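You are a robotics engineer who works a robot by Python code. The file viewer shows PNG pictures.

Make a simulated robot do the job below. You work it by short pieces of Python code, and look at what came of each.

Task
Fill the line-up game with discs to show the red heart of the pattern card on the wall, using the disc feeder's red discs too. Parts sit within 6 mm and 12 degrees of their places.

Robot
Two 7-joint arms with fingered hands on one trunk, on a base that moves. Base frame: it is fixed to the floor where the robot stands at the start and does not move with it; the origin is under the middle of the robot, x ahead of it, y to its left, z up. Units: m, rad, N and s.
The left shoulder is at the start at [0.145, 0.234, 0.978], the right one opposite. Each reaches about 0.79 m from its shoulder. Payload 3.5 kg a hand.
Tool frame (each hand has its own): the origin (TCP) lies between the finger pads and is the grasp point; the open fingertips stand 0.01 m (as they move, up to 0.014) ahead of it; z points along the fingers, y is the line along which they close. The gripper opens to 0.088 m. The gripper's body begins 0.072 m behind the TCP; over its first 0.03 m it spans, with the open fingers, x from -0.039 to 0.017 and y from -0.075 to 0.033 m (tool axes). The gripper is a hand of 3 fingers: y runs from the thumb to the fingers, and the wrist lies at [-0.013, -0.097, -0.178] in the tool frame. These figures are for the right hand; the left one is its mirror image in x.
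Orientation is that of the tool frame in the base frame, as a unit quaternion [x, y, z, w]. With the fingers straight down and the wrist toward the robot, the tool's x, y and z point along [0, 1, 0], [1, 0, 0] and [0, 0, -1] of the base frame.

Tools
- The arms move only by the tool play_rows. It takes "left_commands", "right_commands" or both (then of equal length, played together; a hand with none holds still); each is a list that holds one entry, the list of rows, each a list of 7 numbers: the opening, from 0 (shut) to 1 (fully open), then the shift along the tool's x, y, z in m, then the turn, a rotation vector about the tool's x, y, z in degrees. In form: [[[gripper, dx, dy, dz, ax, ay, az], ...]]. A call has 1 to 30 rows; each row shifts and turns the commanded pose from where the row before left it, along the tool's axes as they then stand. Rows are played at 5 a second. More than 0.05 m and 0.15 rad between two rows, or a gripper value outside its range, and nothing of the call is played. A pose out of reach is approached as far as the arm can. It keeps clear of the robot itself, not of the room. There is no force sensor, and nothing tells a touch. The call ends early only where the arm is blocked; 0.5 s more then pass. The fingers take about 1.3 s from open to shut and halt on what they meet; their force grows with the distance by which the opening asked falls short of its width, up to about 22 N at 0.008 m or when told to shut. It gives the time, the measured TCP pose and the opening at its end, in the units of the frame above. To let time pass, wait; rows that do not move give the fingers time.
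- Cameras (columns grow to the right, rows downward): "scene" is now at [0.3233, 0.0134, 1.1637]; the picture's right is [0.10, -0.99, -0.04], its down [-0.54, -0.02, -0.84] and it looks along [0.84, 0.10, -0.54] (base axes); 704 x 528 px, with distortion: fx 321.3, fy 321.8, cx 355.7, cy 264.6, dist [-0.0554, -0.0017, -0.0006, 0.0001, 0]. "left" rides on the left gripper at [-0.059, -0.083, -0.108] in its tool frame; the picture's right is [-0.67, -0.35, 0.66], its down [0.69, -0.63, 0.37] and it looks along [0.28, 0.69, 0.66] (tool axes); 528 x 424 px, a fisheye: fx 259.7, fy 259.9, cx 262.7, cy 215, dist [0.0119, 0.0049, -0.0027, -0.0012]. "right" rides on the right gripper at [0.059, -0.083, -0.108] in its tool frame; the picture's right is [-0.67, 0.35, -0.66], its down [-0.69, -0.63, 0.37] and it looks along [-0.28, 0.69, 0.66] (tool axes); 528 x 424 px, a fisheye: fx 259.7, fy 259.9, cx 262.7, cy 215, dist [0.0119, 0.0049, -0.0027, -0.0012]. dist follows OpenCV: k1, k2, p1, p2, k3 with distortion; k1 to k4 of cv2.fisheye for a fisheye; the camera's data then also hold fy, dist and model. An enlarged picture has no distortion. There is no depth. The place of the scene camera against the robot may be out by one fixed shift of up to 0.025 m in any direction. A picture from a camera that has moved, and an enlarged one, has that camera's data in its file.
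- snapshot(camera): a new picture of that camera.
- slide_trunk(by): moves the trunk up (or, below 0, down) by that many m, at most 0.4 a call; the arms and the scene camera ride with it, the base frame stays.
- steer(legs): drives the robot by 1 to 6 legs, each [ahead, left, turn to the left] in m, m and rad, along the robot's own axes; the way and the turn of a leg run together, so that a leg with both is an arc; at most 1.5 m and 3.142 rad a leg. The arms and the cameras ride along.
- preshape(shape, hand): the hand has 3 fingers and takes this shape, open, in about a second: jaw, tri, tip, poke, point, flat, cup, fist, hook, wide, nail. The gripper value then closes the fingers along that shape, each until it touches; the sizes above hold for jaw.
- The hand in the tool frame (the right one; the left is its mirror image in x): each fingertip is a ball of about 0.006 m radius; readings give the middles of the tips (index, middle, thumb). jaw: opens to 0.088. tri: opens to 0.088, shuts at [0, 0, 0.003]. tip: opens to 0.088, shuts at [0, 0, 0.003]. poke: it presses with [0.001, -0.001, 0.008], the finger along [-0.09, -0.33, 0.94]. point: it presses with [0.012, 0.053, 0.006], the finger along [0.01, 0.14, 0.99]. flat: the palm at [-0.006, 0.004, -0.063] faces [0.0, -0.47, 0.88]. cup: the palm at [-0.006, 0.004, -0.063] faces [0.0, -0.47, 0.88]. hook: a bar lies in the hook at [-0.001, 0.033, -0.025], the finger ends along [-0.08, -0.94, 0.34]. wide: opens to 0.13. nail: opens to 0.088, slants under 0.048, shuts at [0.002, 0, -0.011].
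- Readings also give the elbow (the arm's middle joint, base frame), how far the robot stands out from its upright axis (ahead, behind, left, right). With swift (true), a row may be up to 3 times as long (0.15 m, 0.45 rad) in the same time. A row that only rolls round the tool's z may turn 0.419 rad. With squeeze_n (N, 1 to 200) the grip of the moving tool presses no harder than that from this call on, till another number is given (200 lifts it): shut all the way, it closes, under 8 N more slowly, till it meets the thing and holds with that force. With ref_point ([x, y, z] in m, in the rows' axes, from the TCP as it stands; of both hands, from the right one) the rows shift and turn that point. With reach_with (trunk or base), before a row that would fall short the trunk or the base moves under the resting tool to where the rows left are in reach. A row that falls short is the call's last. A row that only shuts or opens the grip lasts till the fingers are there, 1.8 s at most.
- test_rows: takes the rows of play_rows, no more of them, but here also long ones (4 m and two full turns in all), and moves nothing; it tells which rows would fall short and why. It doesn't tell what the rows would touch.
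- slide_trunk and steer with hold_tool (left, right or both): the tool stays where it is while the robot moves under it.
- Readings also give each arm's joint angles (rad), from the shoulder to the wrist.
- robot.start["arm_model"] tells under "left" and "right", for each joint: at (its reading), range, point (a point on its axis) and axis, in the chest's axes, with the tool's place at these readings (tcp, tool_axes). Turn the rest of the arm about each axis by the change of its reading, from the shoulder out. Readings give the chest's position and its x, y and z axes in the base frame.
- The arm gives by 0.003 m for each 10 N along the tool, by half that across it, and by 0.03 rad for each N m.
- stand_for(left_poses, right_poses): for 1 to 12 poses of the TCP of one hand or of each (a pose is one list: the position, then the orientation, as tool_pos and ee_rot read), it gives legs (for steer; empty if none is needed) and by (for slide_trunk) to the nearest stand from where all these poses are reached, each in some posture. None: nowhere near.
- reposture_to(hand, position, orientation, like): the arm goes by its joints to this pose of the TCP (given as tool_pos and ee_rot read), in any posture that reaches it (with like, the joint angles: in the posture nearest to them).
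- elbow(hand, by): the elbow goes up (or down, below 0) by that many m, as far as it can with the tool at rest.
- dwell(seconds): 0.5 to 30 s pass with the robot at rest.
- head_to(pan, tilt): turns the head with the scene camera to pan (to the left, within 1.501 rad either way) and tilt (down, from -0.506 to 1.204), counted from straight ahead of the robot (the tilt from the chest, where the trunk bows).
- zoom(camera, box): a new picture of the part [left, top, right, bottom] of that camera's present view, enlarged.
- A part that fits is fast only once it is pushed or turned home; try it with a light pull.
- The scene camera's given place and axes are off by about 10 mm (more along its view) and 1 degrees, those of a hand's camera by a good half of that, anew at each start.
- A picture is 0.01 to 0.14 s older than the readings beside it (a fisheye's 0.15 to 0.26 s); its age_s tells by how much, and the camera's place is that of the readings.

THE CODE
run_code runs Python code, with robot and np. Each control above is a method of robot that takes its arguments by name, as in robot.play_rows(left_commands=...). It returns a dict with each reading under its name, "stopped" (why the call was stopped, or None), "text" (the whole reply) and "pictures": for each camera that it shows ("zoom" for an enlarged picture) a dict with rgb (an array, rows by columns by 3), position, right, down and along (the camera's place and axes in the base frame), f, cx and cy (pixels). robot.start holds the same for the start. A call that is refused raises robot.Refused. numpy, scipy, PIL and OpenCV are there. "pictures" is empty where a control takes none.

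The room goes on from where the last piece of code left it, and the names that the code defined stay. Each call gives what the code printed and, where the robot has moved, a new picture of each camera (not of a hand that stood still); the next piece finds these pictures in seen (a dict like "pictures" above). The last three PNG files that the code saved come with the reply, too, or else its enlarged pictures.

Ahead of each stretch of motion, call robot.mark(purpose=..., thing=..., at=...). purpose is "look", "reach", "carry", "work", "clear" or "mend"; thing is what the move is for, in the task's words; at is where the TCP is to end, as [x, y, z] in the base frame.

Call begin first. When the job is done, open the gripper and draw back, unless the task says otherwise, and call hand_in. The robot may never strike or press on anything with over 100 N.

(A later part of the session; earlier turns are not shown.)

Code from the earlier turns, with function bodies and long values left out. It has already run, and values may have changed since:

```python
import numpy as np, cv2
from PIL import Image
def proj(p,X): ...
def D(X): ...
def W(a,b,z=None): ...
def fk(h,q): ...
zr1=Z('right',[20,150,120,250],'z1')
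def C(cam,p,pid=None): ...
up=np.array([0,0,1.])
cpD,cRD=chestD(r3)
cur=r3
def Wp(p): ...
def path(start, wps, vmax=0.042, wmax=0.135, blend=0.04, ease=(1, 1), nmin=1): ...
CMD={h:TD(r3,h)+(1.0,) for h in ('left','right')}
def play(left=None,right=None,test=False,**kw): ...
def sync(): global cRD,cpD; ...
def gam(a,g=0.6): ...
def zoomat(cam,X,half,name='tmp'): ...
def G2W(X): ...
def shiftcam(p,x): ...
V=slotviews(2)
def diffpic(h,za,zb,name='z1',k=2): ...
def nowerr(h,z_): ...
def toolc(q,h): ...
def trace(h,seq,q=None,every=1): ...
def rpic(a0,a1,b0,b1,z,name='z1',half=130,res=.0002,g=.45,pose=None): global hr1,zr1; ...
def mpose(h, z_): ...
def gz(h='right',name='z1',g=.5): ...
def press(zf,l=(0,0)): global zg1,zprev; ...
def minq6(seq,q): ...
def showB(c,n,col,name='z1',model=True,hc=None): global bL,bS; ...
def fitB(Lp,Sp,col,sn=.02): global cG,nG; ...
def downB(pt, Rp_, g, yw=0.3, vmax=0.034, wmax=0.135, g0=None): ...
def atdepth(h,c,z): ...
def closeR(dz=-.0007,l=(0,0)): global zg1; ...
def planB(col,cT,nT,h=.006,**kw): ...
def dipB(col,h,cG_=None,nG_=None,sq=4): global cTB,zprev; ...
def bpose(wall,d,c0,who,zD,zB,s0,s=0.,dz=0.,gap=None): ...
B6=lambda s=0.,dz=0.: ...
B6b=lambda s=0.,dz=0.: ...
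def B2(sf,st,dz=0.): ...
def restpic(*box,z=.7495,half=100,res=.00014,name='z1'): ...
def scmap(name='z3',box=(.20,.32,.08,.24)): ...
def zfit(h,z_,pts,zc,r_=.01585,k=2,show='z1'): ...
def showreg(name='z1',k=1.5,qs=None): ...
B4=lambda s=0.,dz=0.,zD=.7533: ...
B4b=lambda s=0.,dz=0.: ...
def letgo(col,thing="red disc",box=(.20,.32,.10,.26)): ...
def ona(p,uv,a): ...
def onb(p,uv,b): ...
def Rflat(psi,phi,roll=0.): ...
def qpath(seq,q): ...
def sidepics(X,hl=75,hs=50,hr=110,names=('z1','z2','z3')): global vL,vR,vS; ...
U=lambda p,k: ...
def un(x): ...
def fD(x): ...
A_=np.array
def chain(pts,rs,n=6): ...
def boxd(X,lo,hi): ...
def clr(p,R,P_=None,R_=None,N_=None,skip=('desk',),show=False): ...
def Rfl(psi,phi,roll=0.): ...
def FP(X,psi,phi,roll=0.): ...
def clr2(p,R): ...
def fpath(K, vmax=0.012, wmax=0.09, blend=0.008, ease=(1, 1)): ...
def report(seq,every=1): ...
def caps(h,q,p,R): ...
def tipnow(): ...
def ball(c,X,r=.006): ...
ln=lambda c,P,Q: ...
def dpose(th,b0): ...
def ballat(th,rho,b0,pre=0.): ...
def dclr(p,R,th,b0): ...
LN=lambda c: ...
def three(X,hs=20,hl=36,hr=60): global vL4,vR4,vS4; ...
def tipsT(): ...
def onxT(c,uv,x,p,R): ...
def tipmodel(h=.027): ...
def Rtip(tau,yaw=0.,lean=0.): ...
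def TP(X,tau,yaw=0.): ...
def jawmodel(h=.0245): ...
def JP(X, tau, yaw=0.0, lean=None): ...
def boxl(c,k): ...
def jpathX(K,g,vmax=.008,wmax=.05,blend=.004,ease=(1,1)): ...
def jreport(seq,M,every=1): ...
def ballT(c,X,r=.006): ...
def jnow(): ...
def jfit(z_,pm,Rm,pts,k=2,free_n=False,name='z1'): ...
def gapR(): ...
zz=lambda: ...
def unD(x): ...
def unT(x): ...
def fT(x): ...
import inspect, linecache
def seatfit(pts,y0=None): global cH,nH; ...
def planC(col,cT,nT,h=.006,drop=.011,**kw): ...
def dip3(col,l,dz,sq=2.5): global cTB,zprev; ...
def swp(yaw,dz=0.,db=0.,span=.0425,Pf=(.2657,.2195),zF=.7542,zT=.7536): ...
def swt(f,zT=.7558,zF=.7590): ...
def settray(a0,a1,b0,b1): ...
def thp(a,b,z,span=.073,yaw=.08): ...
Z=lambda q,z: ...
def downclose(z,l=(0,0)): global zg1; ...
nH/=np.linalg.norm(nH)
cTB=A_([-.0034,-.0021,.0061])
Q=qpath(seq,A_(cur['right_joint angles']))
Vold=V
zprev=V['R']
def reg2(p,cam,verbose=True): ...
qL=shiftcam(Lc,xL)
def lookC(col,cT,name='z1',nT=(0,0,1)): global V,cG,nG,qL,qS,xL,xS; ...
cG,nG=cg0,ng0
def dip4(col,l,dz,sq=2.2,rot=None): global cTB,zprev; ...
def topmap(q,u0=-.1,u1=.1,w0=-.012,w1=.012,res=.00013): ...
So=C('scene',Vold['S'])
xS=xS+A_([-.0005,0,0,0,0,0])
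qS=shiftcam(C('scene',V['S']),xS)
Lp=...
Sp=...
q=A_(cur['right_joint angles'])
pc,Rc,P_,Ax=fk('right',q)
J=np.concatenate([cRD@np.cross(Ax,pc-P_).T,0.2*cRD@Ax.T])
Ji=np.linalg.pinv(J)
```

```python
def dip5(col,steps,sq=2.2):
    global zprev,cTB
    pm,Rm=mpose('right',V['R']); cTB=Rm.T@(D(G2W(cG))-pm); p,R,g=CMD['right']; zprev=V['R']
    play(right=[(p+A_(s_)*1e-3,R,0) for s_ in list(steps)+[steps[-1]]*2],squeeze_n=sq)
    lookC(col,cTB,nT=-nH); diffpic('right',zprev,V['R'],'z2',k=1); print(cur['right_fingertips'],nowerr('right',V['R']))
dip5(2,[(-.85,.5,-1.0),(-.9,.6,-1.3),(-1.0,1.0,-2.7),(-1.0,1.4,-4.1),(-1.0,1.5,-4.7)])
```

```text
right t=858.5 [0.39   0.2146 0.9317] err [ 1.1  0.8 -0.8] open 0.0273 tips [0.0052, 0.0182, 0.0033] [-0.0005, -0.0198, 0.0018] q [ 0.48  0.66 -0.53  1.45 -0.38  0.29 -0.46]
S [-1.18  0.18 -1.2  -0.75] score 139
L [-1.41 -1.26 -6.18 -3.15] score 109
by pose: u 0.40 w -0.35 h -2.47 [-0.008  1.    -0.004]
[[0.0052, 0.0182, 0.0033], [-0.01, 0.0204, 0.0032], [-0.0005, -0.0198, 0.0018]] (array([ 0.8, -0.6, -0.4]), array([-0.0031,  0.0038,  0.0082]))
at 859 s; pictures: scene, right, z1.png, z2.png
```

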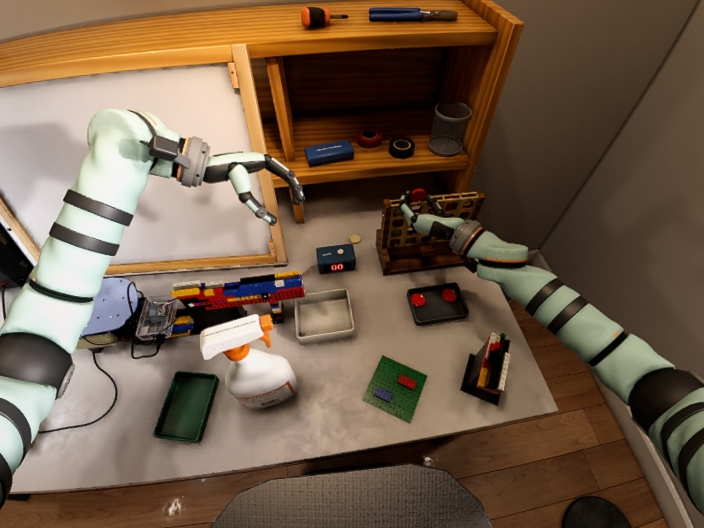

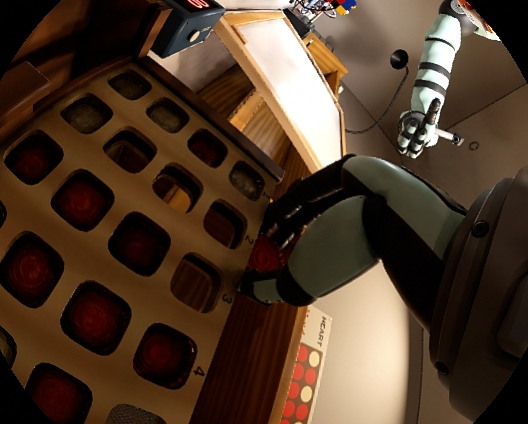

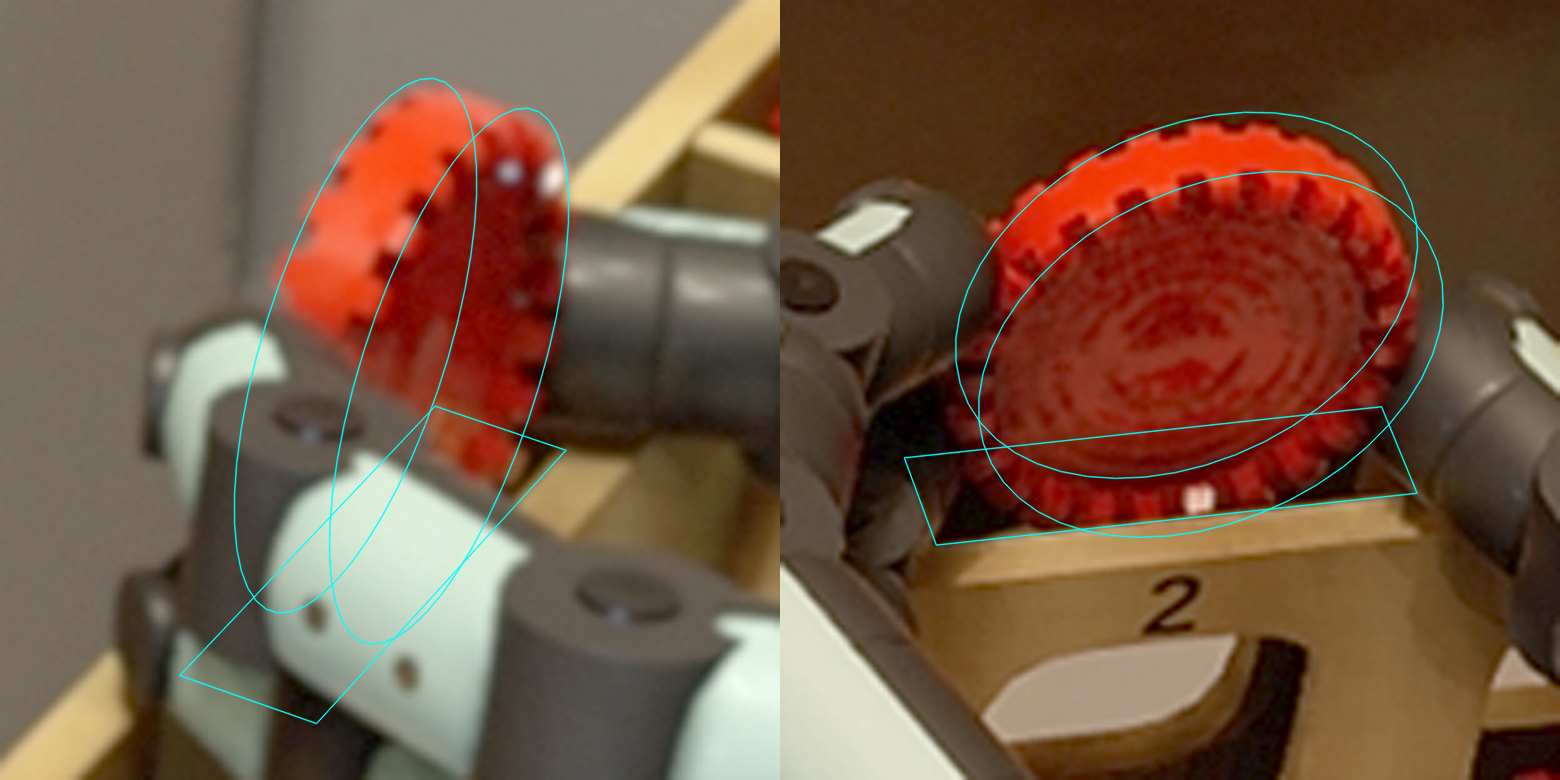

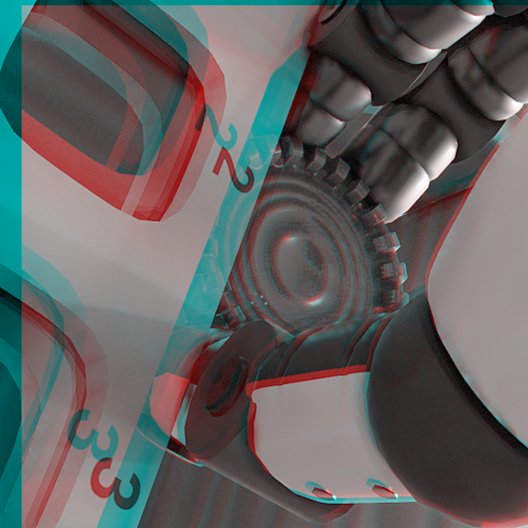

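```python
letgo(2,box=(.19,.31,.10,.26))
```

```text
right t=860.2 [0.3882 0.2144 0.9345] err [ 0.2  0.6 -1. ] open 0.0422 tips [0.0055, 0.0266, 0.0039] [0.001, -0.0302, 0.0024] q [ 0.48  0.67 -0.53  1.46 -0.37  0.28 -0.46]
Traceback (most recent call last):
  File "code473", line 4, in letgo
    z_=zoomat('scene',W(*SL[2])-[0,0,.03],50); Image.fromarray(gam(z_['rgb'],.6)).save('z1.png'); scmap('z2',box)
                                                                                                  ~~~~~^^^^^^^^^^
  File "code419", line 14, in scmap
    sc=C('scene',zoomat('scene',W((box[0]+box[1])/2,(box[2]+box[3])/2,.75),60)); Image.fromarray(hcat([mapD(sc,z,*box,res=.0002,g=.45) for z in (.7495,.7595)])).save(name+'.png')
                                                                                                       ~~~~^^^^^^^^^^^^^^^^^^^^^^^^^^^
  File "code52", line 13, in mapD
    def mapD(p,z,a0,a1,b0,b1,res=0.00015,g=0.7): return gridD(gam(topD(p,z,a0,a1,b0,b1,res),g),a0,a1,b0,b1,res)
                                                                  ~~~~^^^^^^^^^^^^^^^^^^^^^
  File "code29", line 2, in topD
    def topD(p,z,a0,a1,b0,b1,res=0.0002): return topmap(p,z,a0,a1,b0,b1,res,ang=HD,org=C0)
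                                                 ~~~~~~^^^^^^^^^^^^^^^^^^^^^^^^^^^^^^^^^^^
TypeError: topmap() got an unexpected keyword argument 'ang'
at 861 s; pictures: scene, right, z1.png
```

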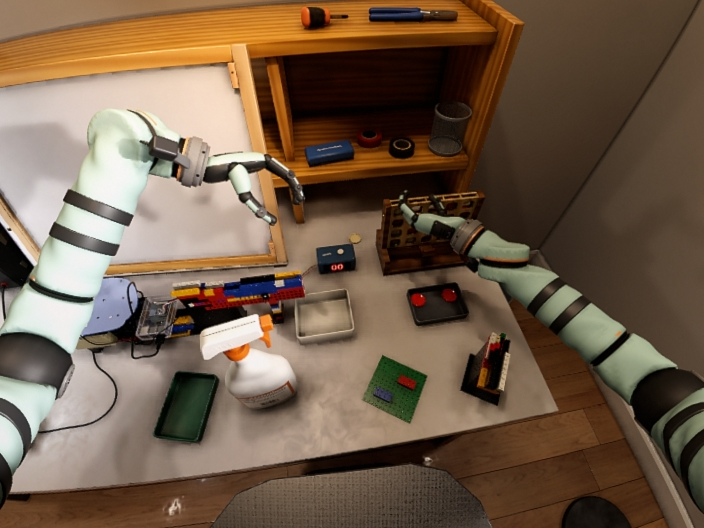

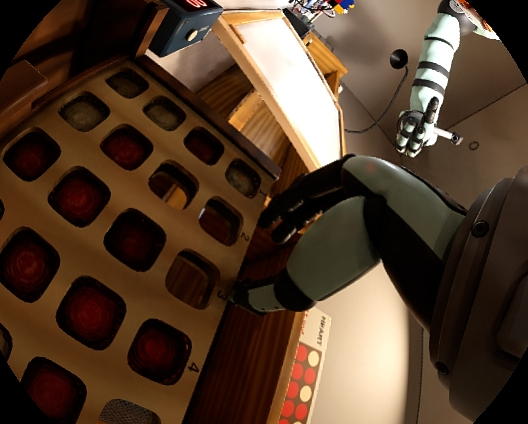

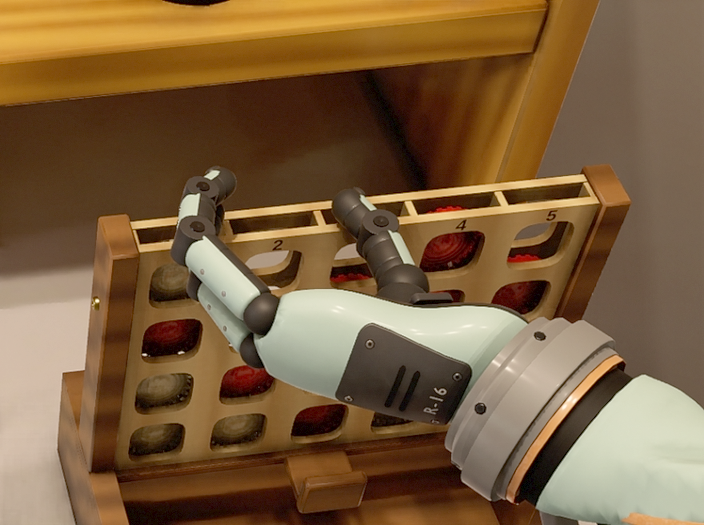

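```python
gamemap=topmap
import ast
ks=sorted([k for k in linecache.cache if k.startswith('code')],key=lambda k:int(k[4:]))
def defs(name):
    out=[]
    for k in ks:
        s=''.join(linecache.cache[k][2])
        if 'def '+name+'(' in s:
            try:
                for n in ast.parse(s).body:
                    if isinstance(n,ast.FunctionDef) and n.name==name: out.append((k,ast.get_source_segment(s,n)))
            except SyntaxError: pass
    return out
for k,s in defs('topmap'): print(k); print(s[:600])
for nm in ('swp','thp','settray','planC','seatfit','reg2','lookC','dip3','dip4','dip5','downclose','swt'): print(nm,[k for k,_ in defs(nm)])
```

```text
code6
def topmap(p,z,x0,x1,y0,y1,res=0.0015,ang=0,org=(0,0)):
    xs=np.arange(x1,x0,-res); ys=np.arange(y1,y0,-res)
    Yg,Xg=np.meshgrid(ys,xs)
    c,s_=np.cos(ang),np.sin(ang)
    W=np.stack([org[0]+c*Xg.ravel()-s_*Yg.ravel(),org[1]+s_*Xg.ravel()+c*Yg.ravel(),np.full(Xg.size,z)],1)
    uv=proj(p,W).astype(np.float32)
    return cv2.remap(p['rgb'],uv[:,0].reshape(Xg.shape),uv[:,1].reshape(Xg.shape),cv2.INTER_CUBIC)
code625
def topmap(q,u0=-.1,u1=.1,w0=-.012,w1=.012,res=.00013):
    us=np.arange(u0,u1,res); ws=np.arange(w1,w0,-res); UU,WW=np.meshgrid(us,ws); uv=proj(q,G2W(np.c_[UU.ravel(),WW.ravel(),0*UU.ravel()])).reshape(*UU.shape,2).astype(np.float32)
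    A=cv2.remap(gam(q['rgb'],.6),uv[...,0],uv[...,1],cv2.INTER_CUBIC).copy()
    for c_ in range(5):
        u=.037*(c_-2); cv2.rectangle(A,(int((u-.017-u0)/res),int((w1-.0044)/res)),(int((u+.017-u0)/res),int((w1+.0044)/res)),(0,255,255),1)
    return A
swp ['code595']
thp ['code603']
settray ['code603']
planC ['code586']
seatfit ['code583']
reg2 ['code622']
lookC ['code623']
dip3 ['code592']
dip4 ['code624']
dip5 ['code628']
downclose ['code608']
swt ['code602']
at 861 s; pictures: none, as the robot has not moved
```

```python
exec(defs('topmap')[0][1],globals())
scmap('z2',(.19,.31,.10,.26))
```

```text
at 861 s; pictures: z2.png
```

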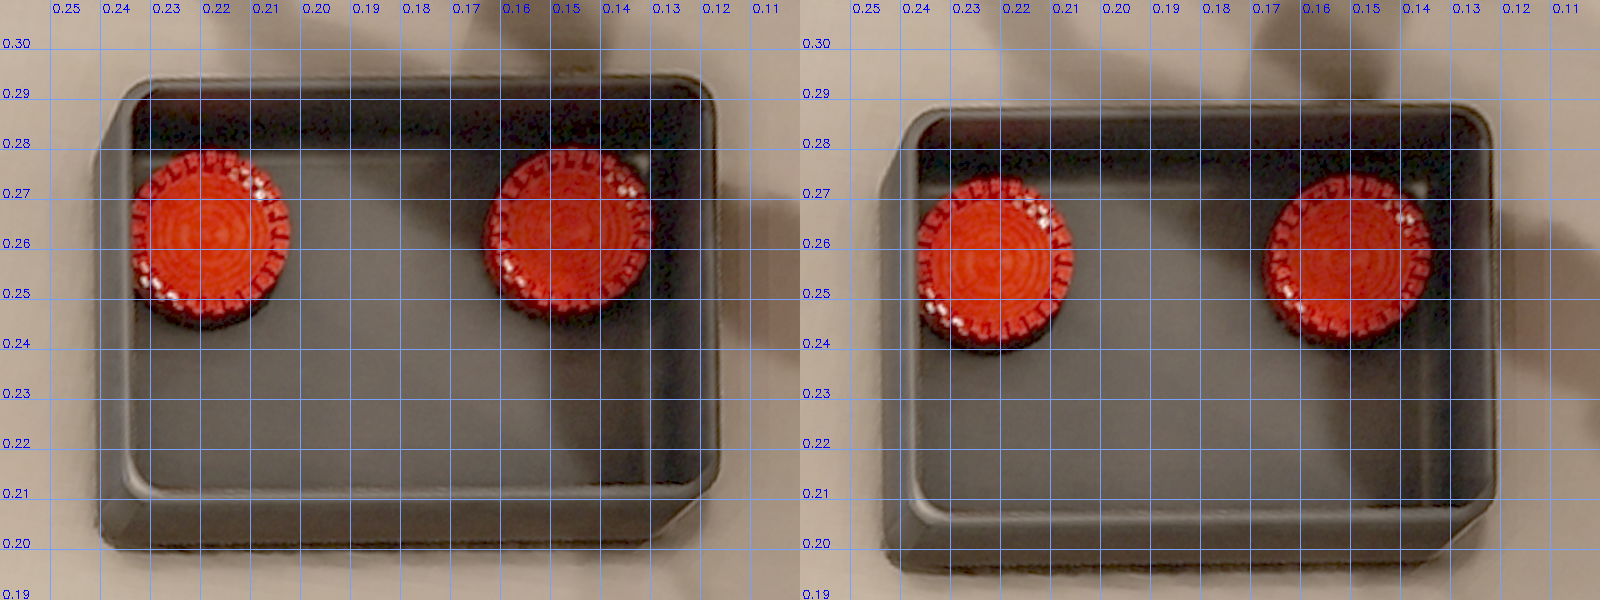

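```python
settray(.2052,.2892,.1205,.2400)
RG=Rtip(0,.01,0); ph=A_([.2625-.0012,.2000+.001,.7715])
robot.mark(purpose="reach", thing="red disc in the black tray's right corner", at=Wp(ph-up*.015))
seq=downB(ph,RG,1.,.45); seq[0]=(seq[0][0]+up*.002,seq[0][1],.46); seq[1]=(seq[1][0]+up*.002,seq[1][1],.46); seq+=[seq[-1]]*2
for s_ in seq: print(np.round(s_[0],3),end=''); clr(s_[0],s_[1],*jawmodel(.0064+.0435*s_[2]),show=True)
```

```text
min q6 0.19 right 17 rows lego 0.042 margin 0.48 dq 0.18 err 0.0001 [ 1.38  0.8  -2.07  1.15 -0.4   0.81  0.99] elbow [0.09 0.05 1.16]
[0.377 0.214 0.939]    frame 9.0(thumb), postL 19.2(index), lego 63.7(wrist), tright 87.1(cam), postR 91.0(thumb)
[0.358 0.213 0.938]    frame 21.9(thumb), postL 28.5(index), lego 61.9(wrist), tright 93.0(cam), tnear 94.7(cam)
[0.348 0.213 0.929]    frame 26.4(thumb), postL 28.0(index), lego 67.8(cam), postR 79.8(thumb), tright 100.0(cam)
[0.339 0.212 0.921]    frame 32.2(thumb), postL 36.7(middle), lego 67.8(cam), postR 81.3(thumb), tab 107.8(thumb)
[0.33  0.211 0.913]    frame 38.0(thumb), postL 47.3(middle), lego 71.7(cam), postR 83.3(thumb), tab 100.8(thumb)
[0.322 0.21  0.905]    frame 43.8(thumb), postL 58.6(middle), lego 78.2(cam), postR 85.7(thumb), tab 93.8(thumb)
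[0.313 0.209 0.898]    frame 49.8(thumb), postL 69.9(middle), lego 86.5(cam), tab 87.0(thumb), postR 88.3(thumb)
[0.304 0.208 0.89 ]    frame 55.9(thumb), tab 80.6(thumb), postL 81.3(middle), postR 91.1(thumb), stem 92.3(thumb)
[0.297 0.207 0.88 ]    frame 63.2(thumb), tab 73.7(thumb), stem 85.0(thumb), postL 88.8(middle), postR 94.8(thumb)
[0.291 0.206 0.869]    tab 67.6(thumb), frame 71.9(thumb), stem 78.1(thumb), postL 91.6(middle), lego 92.7(cam)
[0.285 0.205 0.857]    tab 64.7(thumb), stem 73.8(thumb), frame 80.9(thumb), tfar 84.6(thumb), cheekL 87.6(middle)
[0.279 0.204 0.845]    tab 65.4(thumb), tfar 72.1(thumb), stem 72.7(thumb), tleft 77.7(index), tright 78.6(thumb)
[0.274 0.203 0.833]    tfar 60.8(thumb), tleft 65.5(index), tright 67.4(thumb), tab 69.2(thumb), cheekL 74.1(middle)
[0.268 0.202 0.821]    tfar 51.2(thumb), tleft 53.1(index), tright 56.8(thumb), cheekL 70.6(middle), tnear 72.2(index)
[0.263 0.201 0.806]    tleft 37.8(index), tfar 40.4(middle), tright 44.4(thumb), tnear 59.3(index), desk 65.0(thumb)
[0.261 0.201 0.782]    tleft 15.5(index), tfar 20.0(middle), tright 27.4(thumb), desk 42.0(thumb), tnear 46.0(index)
[0.261 0.201 0.772]    tleft 7.3(index), tfar 13.8(middle), tright 22.6(thumb), desk 31.2(thumb), tnear 43.2(index)
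[0.261 0.201 0.772]    tleft 7.3(index), tfar 13.8(middle), tright 22.6(thumb), desk 31.2(thumb), tnear 43.2(index)
[0.261 0.201 0.772]    tleft 7.3(index), tfar 13.8(middle), tright 22.6(thumb), desk 31.2(thumb), tnear 43.2(index)
at 861 s; pictures: none, as the robot has not moved
```

```python
play(right=seq,squeeze_n=12)
rpic(.225,.305,.115,.275,.7495,half=125,res=.0002); print(cur['right_fingertips'],nowerr('right',zr1))
zl=zoomat('left',W(.262,.22,.76),28); Image.fromarray(cv2.resize(gam(zl['rgb'],.5),None,fx=1.6,fy=1.6,interpolation=cv2.INTER_CUBIC)).save('z2.png')
```

```text
right t=864.5 [0.2628 0.2006 0.7724] err [ 1.5 -0.4  0.9] open 0.0866 tips [0.0046, 0.0499, 0.0014] [-0.0003, -0.0499, 0.0008] q [ 1.37  0.79 -2.06  1.12 -0.43  0.84  1.  ]
pose err [ 1.6 -0.9 -0.6]
[[0.0046, 0.0499, 0.0014], [-0.0089, 0.0504, 0.0031], [-0.0003, -0.0499, 0.0008]] (array([ 1.7, -1.4, -2.1]), array([-0.0028,  0.0018,  0.0056]))
at 865 s; pictures: scene, right, z1.png, z2.png
```

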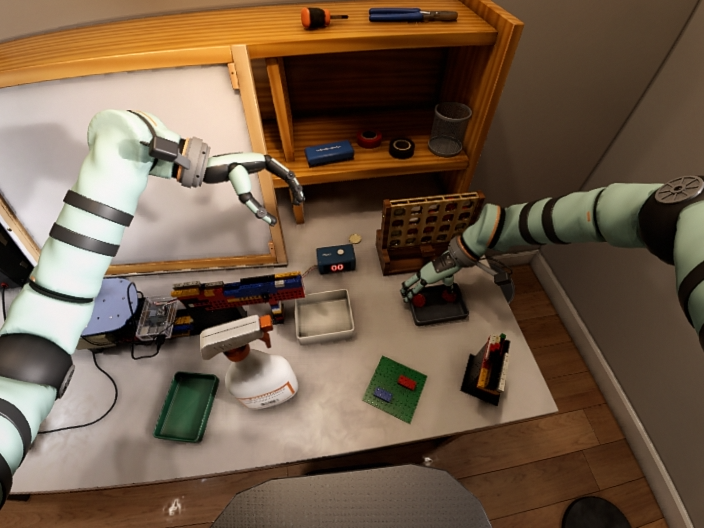

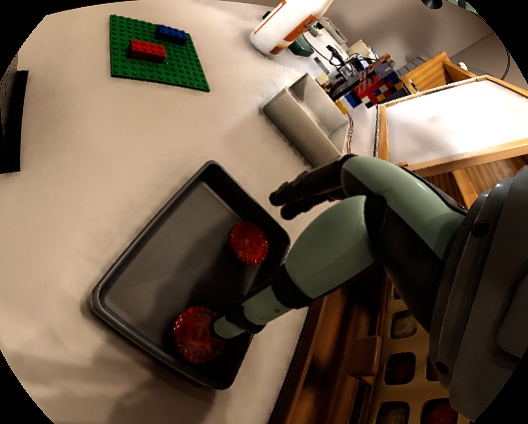

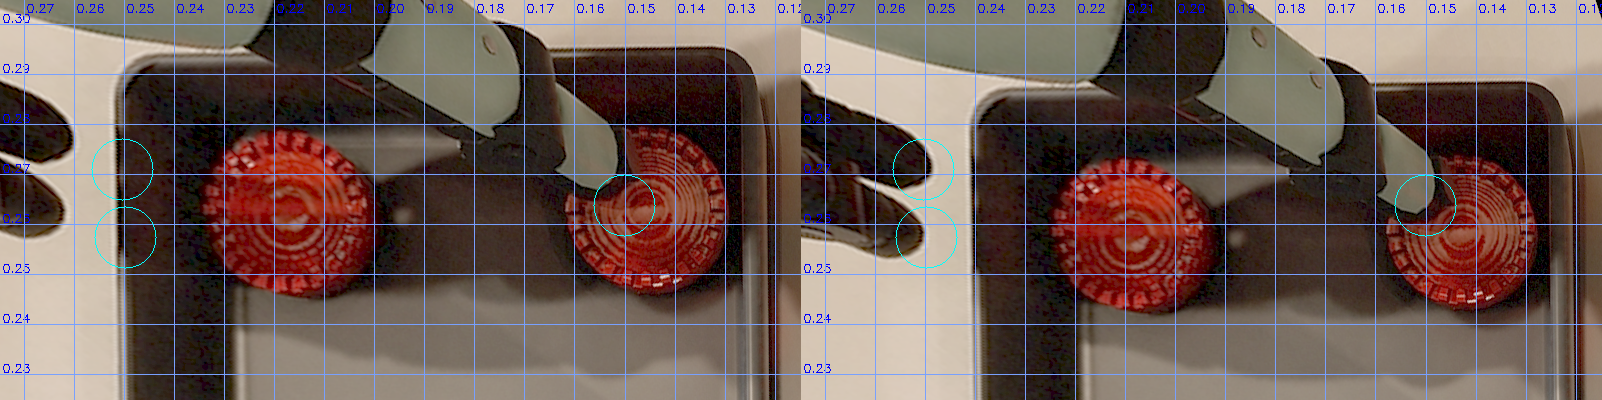

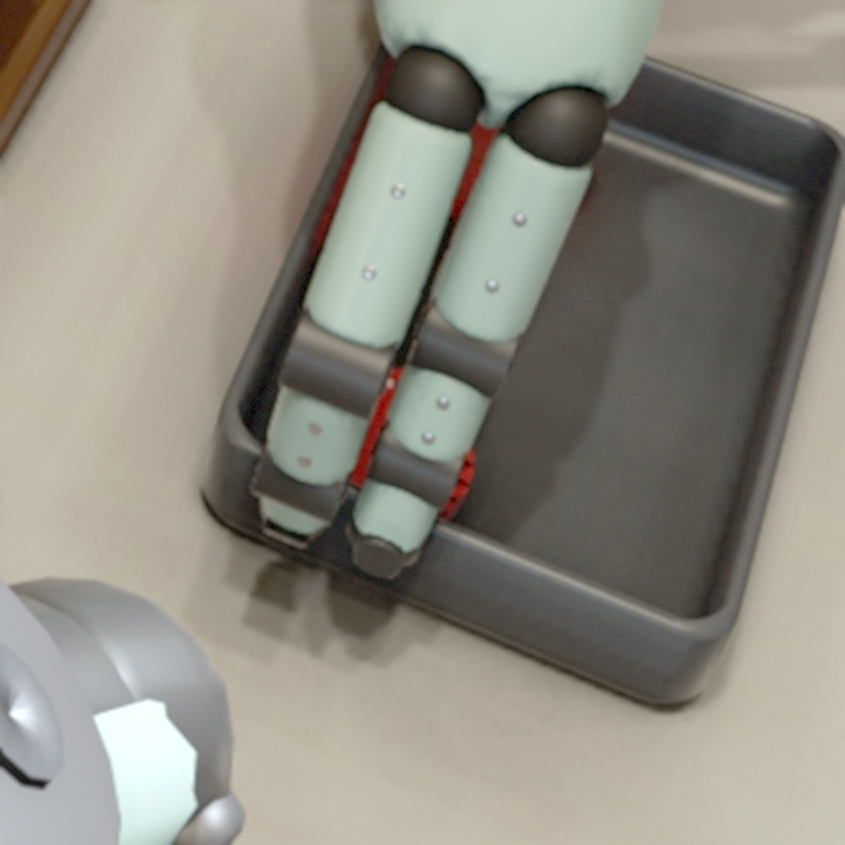

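```python
p,R,g=CMD['right']; Z=lambda q,z:np.array([q[0],q[1],z])
robot.mark(purpose="work", thing="red disc, slid away from the tray's wall, the tray held from outside", at=Wp(Z(p,.7565)))
seq=[(Z(p,z),R,1.) for z in (.7675,.761,.757,.7555,.7555)]+[(Z(p,.7560),R,.715),(Z(p,.7566),R,.715),(Z(p,.7566),R,.715),(Z(p,.7566),R,.715),(Z(p,.7566),R,.715)]
play(right=seq,squeeze_n=15)
rpic(.225,.305,.10,.26,.7495,half=125,res=.0002); scmap('z2',(.19,.31,.09,.25)); print(cur['right_fingertips'],nowerr('right',zr1))
```

```text
right t=868.4 [0.2631 0.1987 0.758 ] err [ 1.8 -2.3  1.4] open 0.066 tips [0.0053, 0.0384, 0.0028] [-0.0001, -0.0441, 0.002] q [ 1.33  0.76 -2.05  1.07 -0.43  0.84  0.98]
pose err [ 2.  -2.8  0.7]
[[0.0053, 0.0384, 0.0028], [-0.0088, 0.0372, 0.0029], [-0.0001, -0.0441, 0.002]] (array([ 2.1, -3.3, -0. ]), array([-0.0142, -0.0009,  0.0017]))
at 869 s; pictures: scene, right, z1.png, z2.png
```

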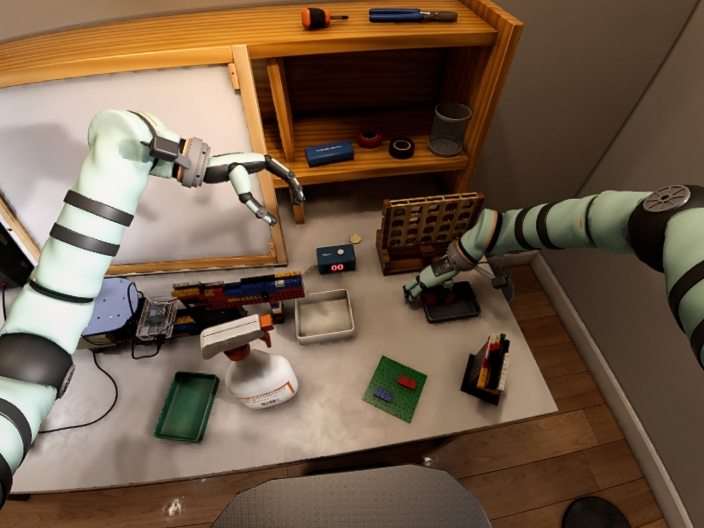

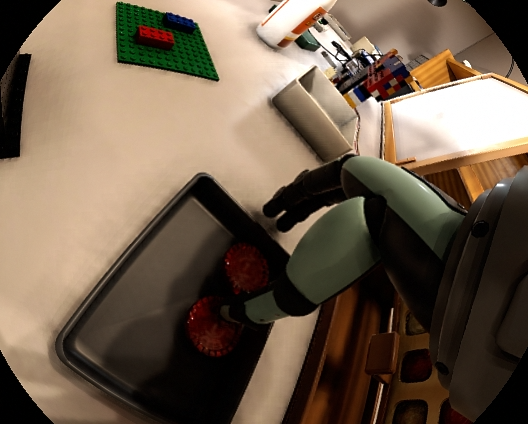

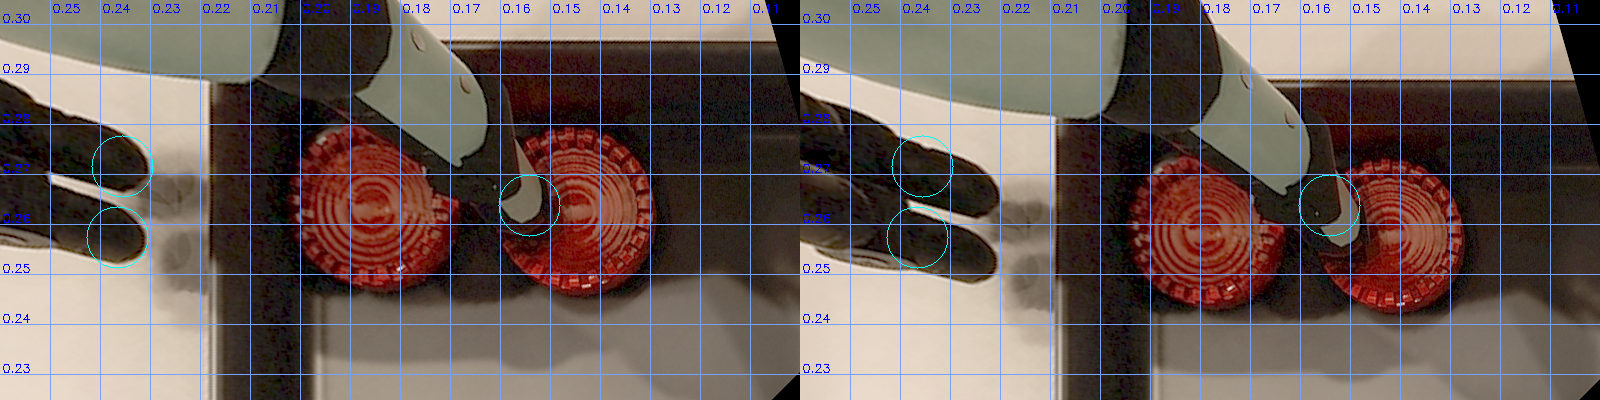

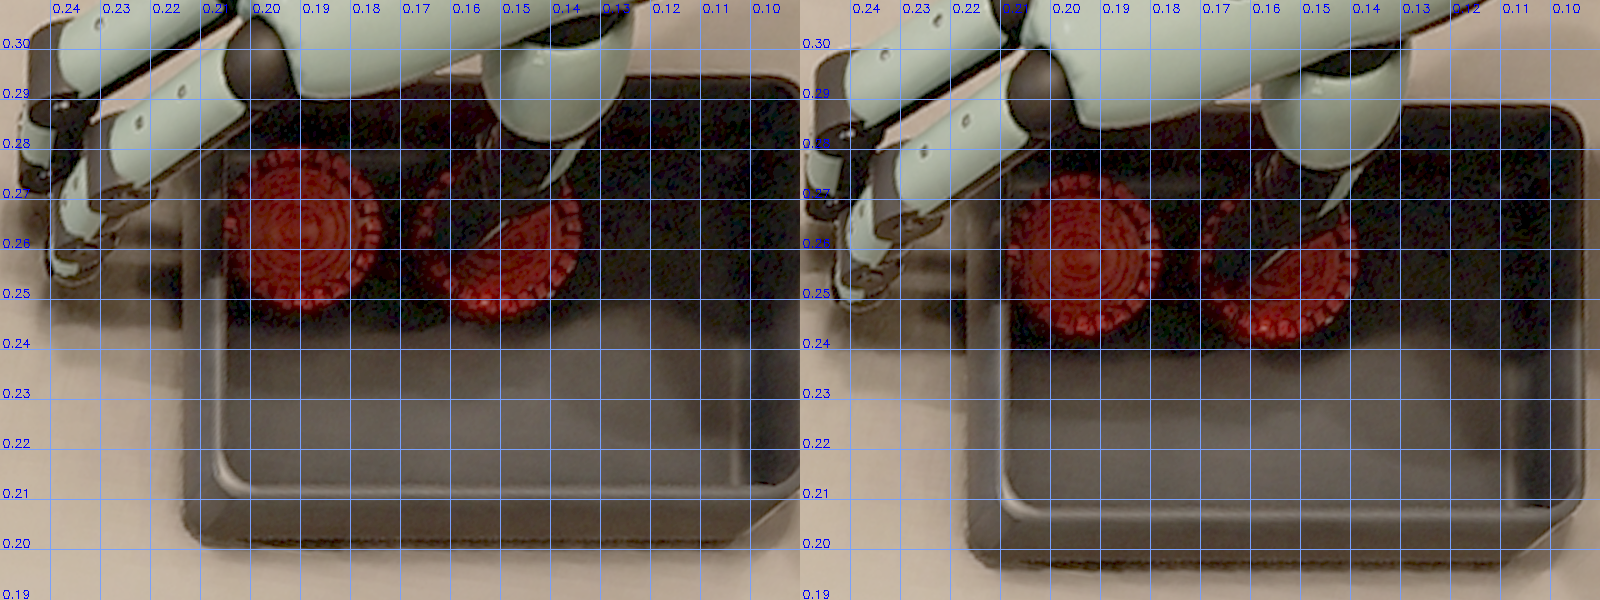

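```python
p,R,g=CMD['right']; pe=p+A_([-.026,-.013,.0005])
robot.mark(purpose="work", thing="red disc, slid toward the tray's front to where the fingers fit round it", at=Wp(pe))
seq=path(CMD['right'],[(p+A_([-.004,-.0065,.0004]),R,g),(pe,R,g)],vmax=.0052,blend=.003); seq+=[seq[-1]]*2; print(len(seq))
play(right=seq,squeeze_n=15)
rpic(.205,.295,.085,.245,.7495,half=125,res=.0002); scmap('z2',(.18,.30,.08,.24)); print(cur['right_fingertips'],nowerr('right',zr1))
```

```text
10
right t=871.5 [0.2365 0.1866 0.7588] err [ 1.2 -1.4  1.7] open 0.0613 tips [0.0053, 0.0384, 0.0028] [0.001, -0.0386, 0.0021] q [ 1.34  0.85 -2.06  1.22 -0.43  0.76  0.99]
pose err [ 2.  -1.3  1. ]
[[0.0053, 0.0384, 0.0028], [-0.0088, 0.0372, 0.0029], [0.001, -0.0386, 0.0021]] (array([ 2.8, -1.1,  0.3]), array([-0.0107,  0.0006,  0.0037]))
at 873 s; pictures: scene, right, z1.png, z2.png
```

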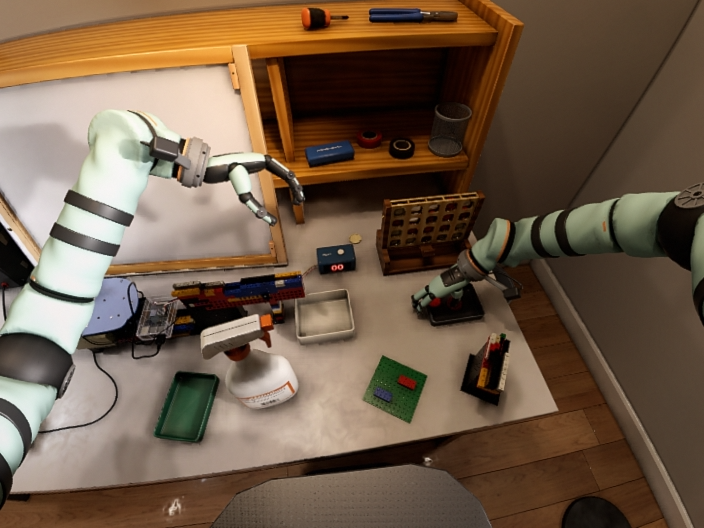

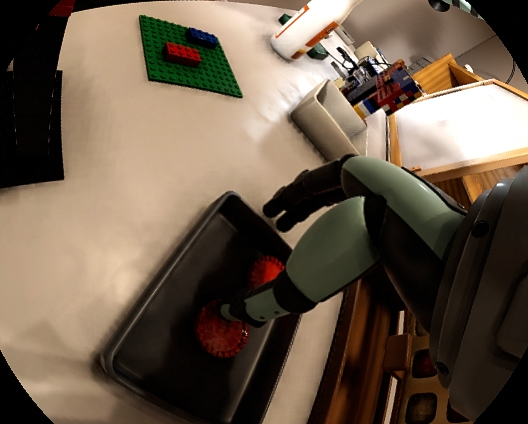

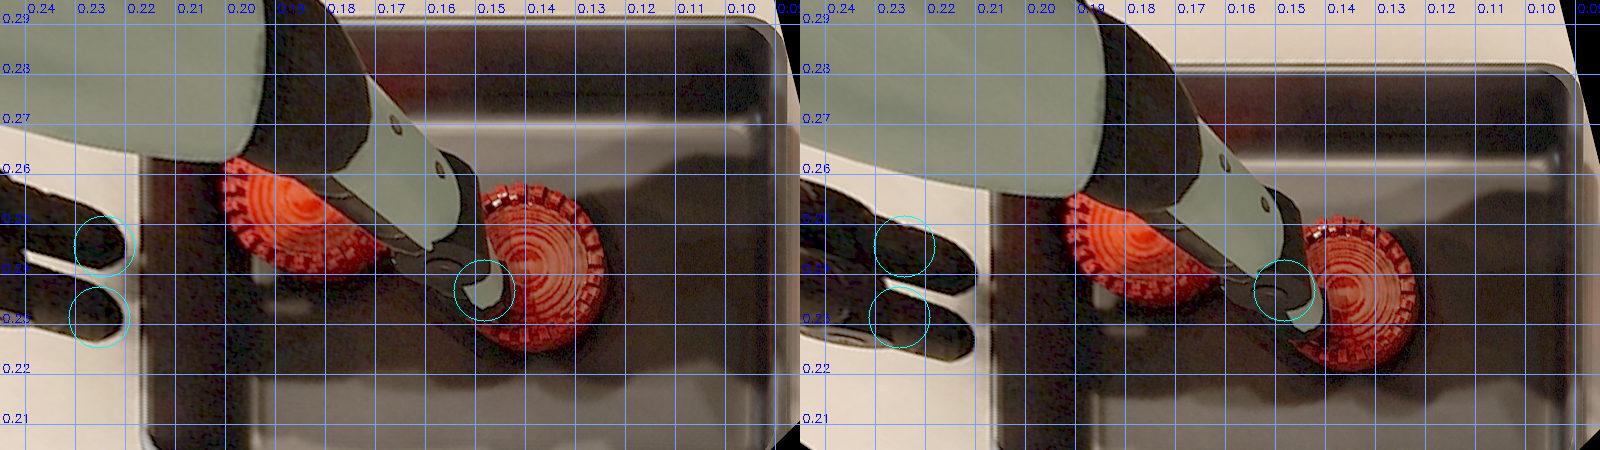

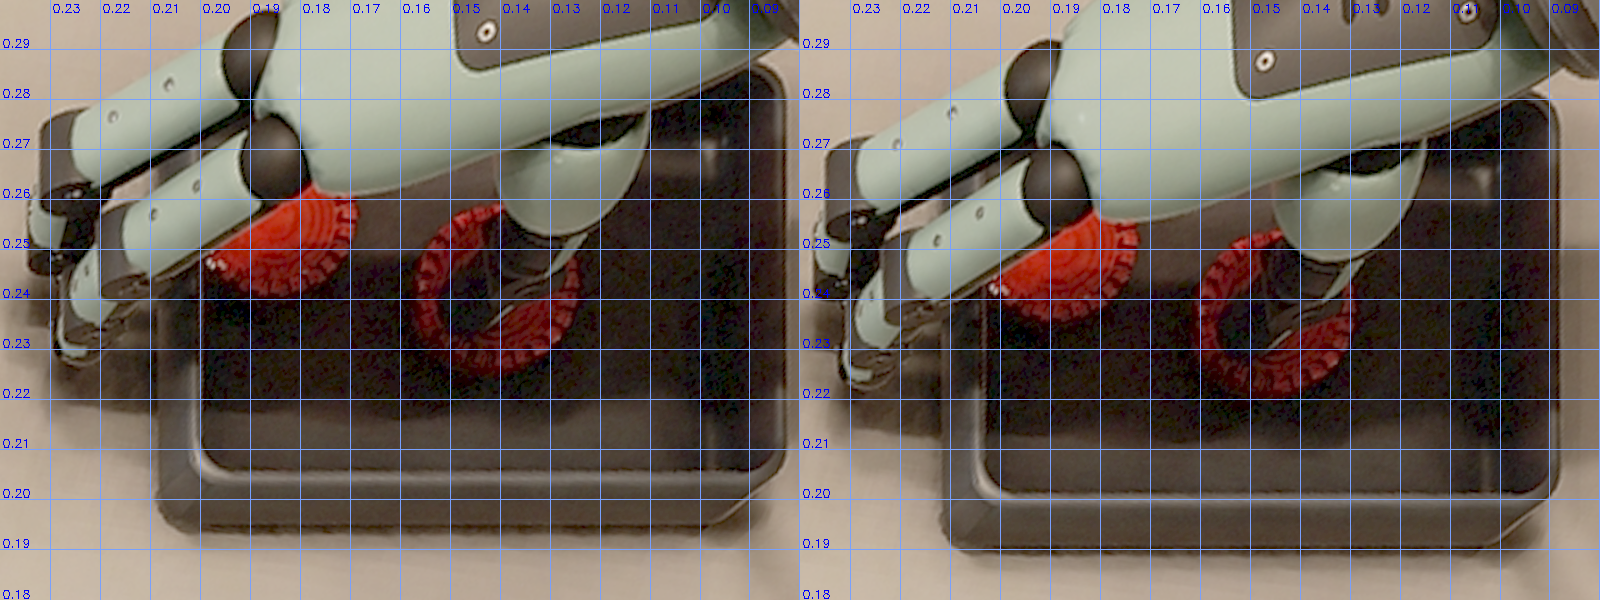

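```python
settray(.1975,.2808,.0865,.2050)
p,R,g=CMD['right']; p1=p+A_([-.007,-.005,0]); RG=Rtip(0,.16,0); c=A_([.2360-.0018,.1362+.0008,0]); pg=c-RG@A_([-.0018,0,0])
seq=[(p+A_([-.002,-.0015,0]),R,g),(p+A_([-.0052,-.0037,0]),R,g),(p1,R,g),(p1+up*.002,R,g)]
s2=path(seq[-1],[(Z(p1,.7775),R,g),(Z(pg,.7755),RG,g),(Z(pg,.7618),RG,g)],vmax=.012,wmax=.07,blend=.005)
s2=[(p_,R_,g if i<3 else .41) for i,(p_,R_,_) in enumerate(s2)]; seq+=s2+[s2[-1]]*2
for s_ in seq: print(np.round(s_[0],4),round(s_[2],2),end=''); clr(s_[0],s_[1],*jawmodel(.0064+.0435*s_[2]),show=True)
sync(); trace('right',seq,None,0)
```

```text
[0.2333 0.1865 0.7571] 0.71    tleft 12.8(index), desk 16.8(thumb), tnear 25.1(thumb), tfar 32.9(middle), lego 33.7(cam)
[0.2301 0.1843 0.7571] 0.71    tleft 10.6(index), desk 16.8(thumb), tnear 21.9(thumb), lego 32.3(cam), tfar 34.7(middle)
[0.2283 0.183  0.7571] 0.71    tleft 9.3(index), desk 16.8(thumb), tnear 20.1(thumb), lego 31.7(cam), tfar 35.9(middle)
[0.2283 0.183  0.7591] 0.71    tleft 9.3(index), desk 18.8(thumb), tnear 20.4(thumb), lego 32.7(cam), tfar 35.9(middle)
[0.2283 0.183  0.7623] 0.71    tleft 9.3(index), tnear 20.8(thumb), desk 22.0(thumb), lego 34.5(cam), tfar 35.9(middle)
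[0.2283 0.183  0.7716] 0.71    tleft 11.2(index), tnear 22.1(index), desk 31.3(thumb), tfar 36.6(middle), lego 40.0(cam)
[0.2287 0.1782 0.7773] 0.71    tleft 11.2(index), tnear 22.0(index), tfar 36.8(middle), desk 37.0(thumb), tright 45.9(thumb)
[0.2297 0.1675 0.7768] 0.41    tleft 10.0(middle), tnear 20.1(index), tfar 34.8(middle), desk 36.6(thumb), tright 45.7(thumb)
[0.2306 0.1569 0.7764] 0.41    tleft 17.2(middle), tnear 19.9(index), tfar 34.6(middle), desk 36.1(thumb), tright 36.8(thumb)
[0.2316 0.1462 0.7759] 0.41    tnear 19.8(index), tleft 26.1(middle), tright 27.9(thumb), tfar 34.4(middle), desk 35.6(thumb)
[0.2323 0.1376 0.7735] 0.41    tnear 18.9(index), tright 19.5(thumb), tleft 32.3(middle), desk 33.2(thumb), tfar 33.6(middle)
[0.2324 0.1367 0.765 ] 0.41    tright 14.0(thumb), tnear 16.6(index), desk 24.7(thumb), tleft 29.2(middle), tfar 32.4(middle)
[0.2324 0.1367 0.7618] 0.41    tright 12.2(thumb), tnear 15.9(index), desk 21.5(thumb), tleft 28.0(middle), tfar 32.4(middle)
[0.2324 0.1367 0.7618] 0.41    tright 12.2(thumb), tnear 15.9(index), desk 21.5(thumb), tleft 28.0(middle), tfar 32.4(middle)
[0.2324 0.1367 0.7618] 0.41    tright 12.2(thumb), tnear 15.9(index), desk 21.5(thumb), tleft 28.0(middle), tfar 32.4(middle)
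right 15 rows lego 0.014 margin 0.49 dq 0.06 err 0.0002 [ 1.3   0.89 -2.06  1.09 -0.52  1.01  0.74] elbow [0.07 0.02 1.15]
at 873 s; pictures: none, as the robot has not moved
```

```python
robot.mark(purpose="reach", thing="red disc in the black tray", at=Wp(Z(pg,.7535)))
play(right=seq,squeeze_n=12); zg0=gz(); restpic(.195,.29,.09,.205,name='z2'); scmap('z3',(.18,.30,.07,.23))
```

```text
right t=876.3 [0.233  0.1355 0.7615] err [ 0.6 -1.2 -0.3] open 0.0368 tips [0.0046, 0.0241, 0.0033] [-0.0001, -0.0246, 0.0026] q [ 1.31  0.87 -2.08  1.07 -0.49  1.02  0.72]
(array([ 0.9, -1.3, -1.8]), array([0.0015, 0.001 , 0.0016])) [[0.0046, 0.0241, 0.0033], [-0.0089, 0.0246, 0.003], [-0.0001, -0.0246, 0.0026]]
pose err [ 0.9 -1.3 -1.8]
at 876 s; pictures: scene, right, z1.png, z2.png, z3.png
```

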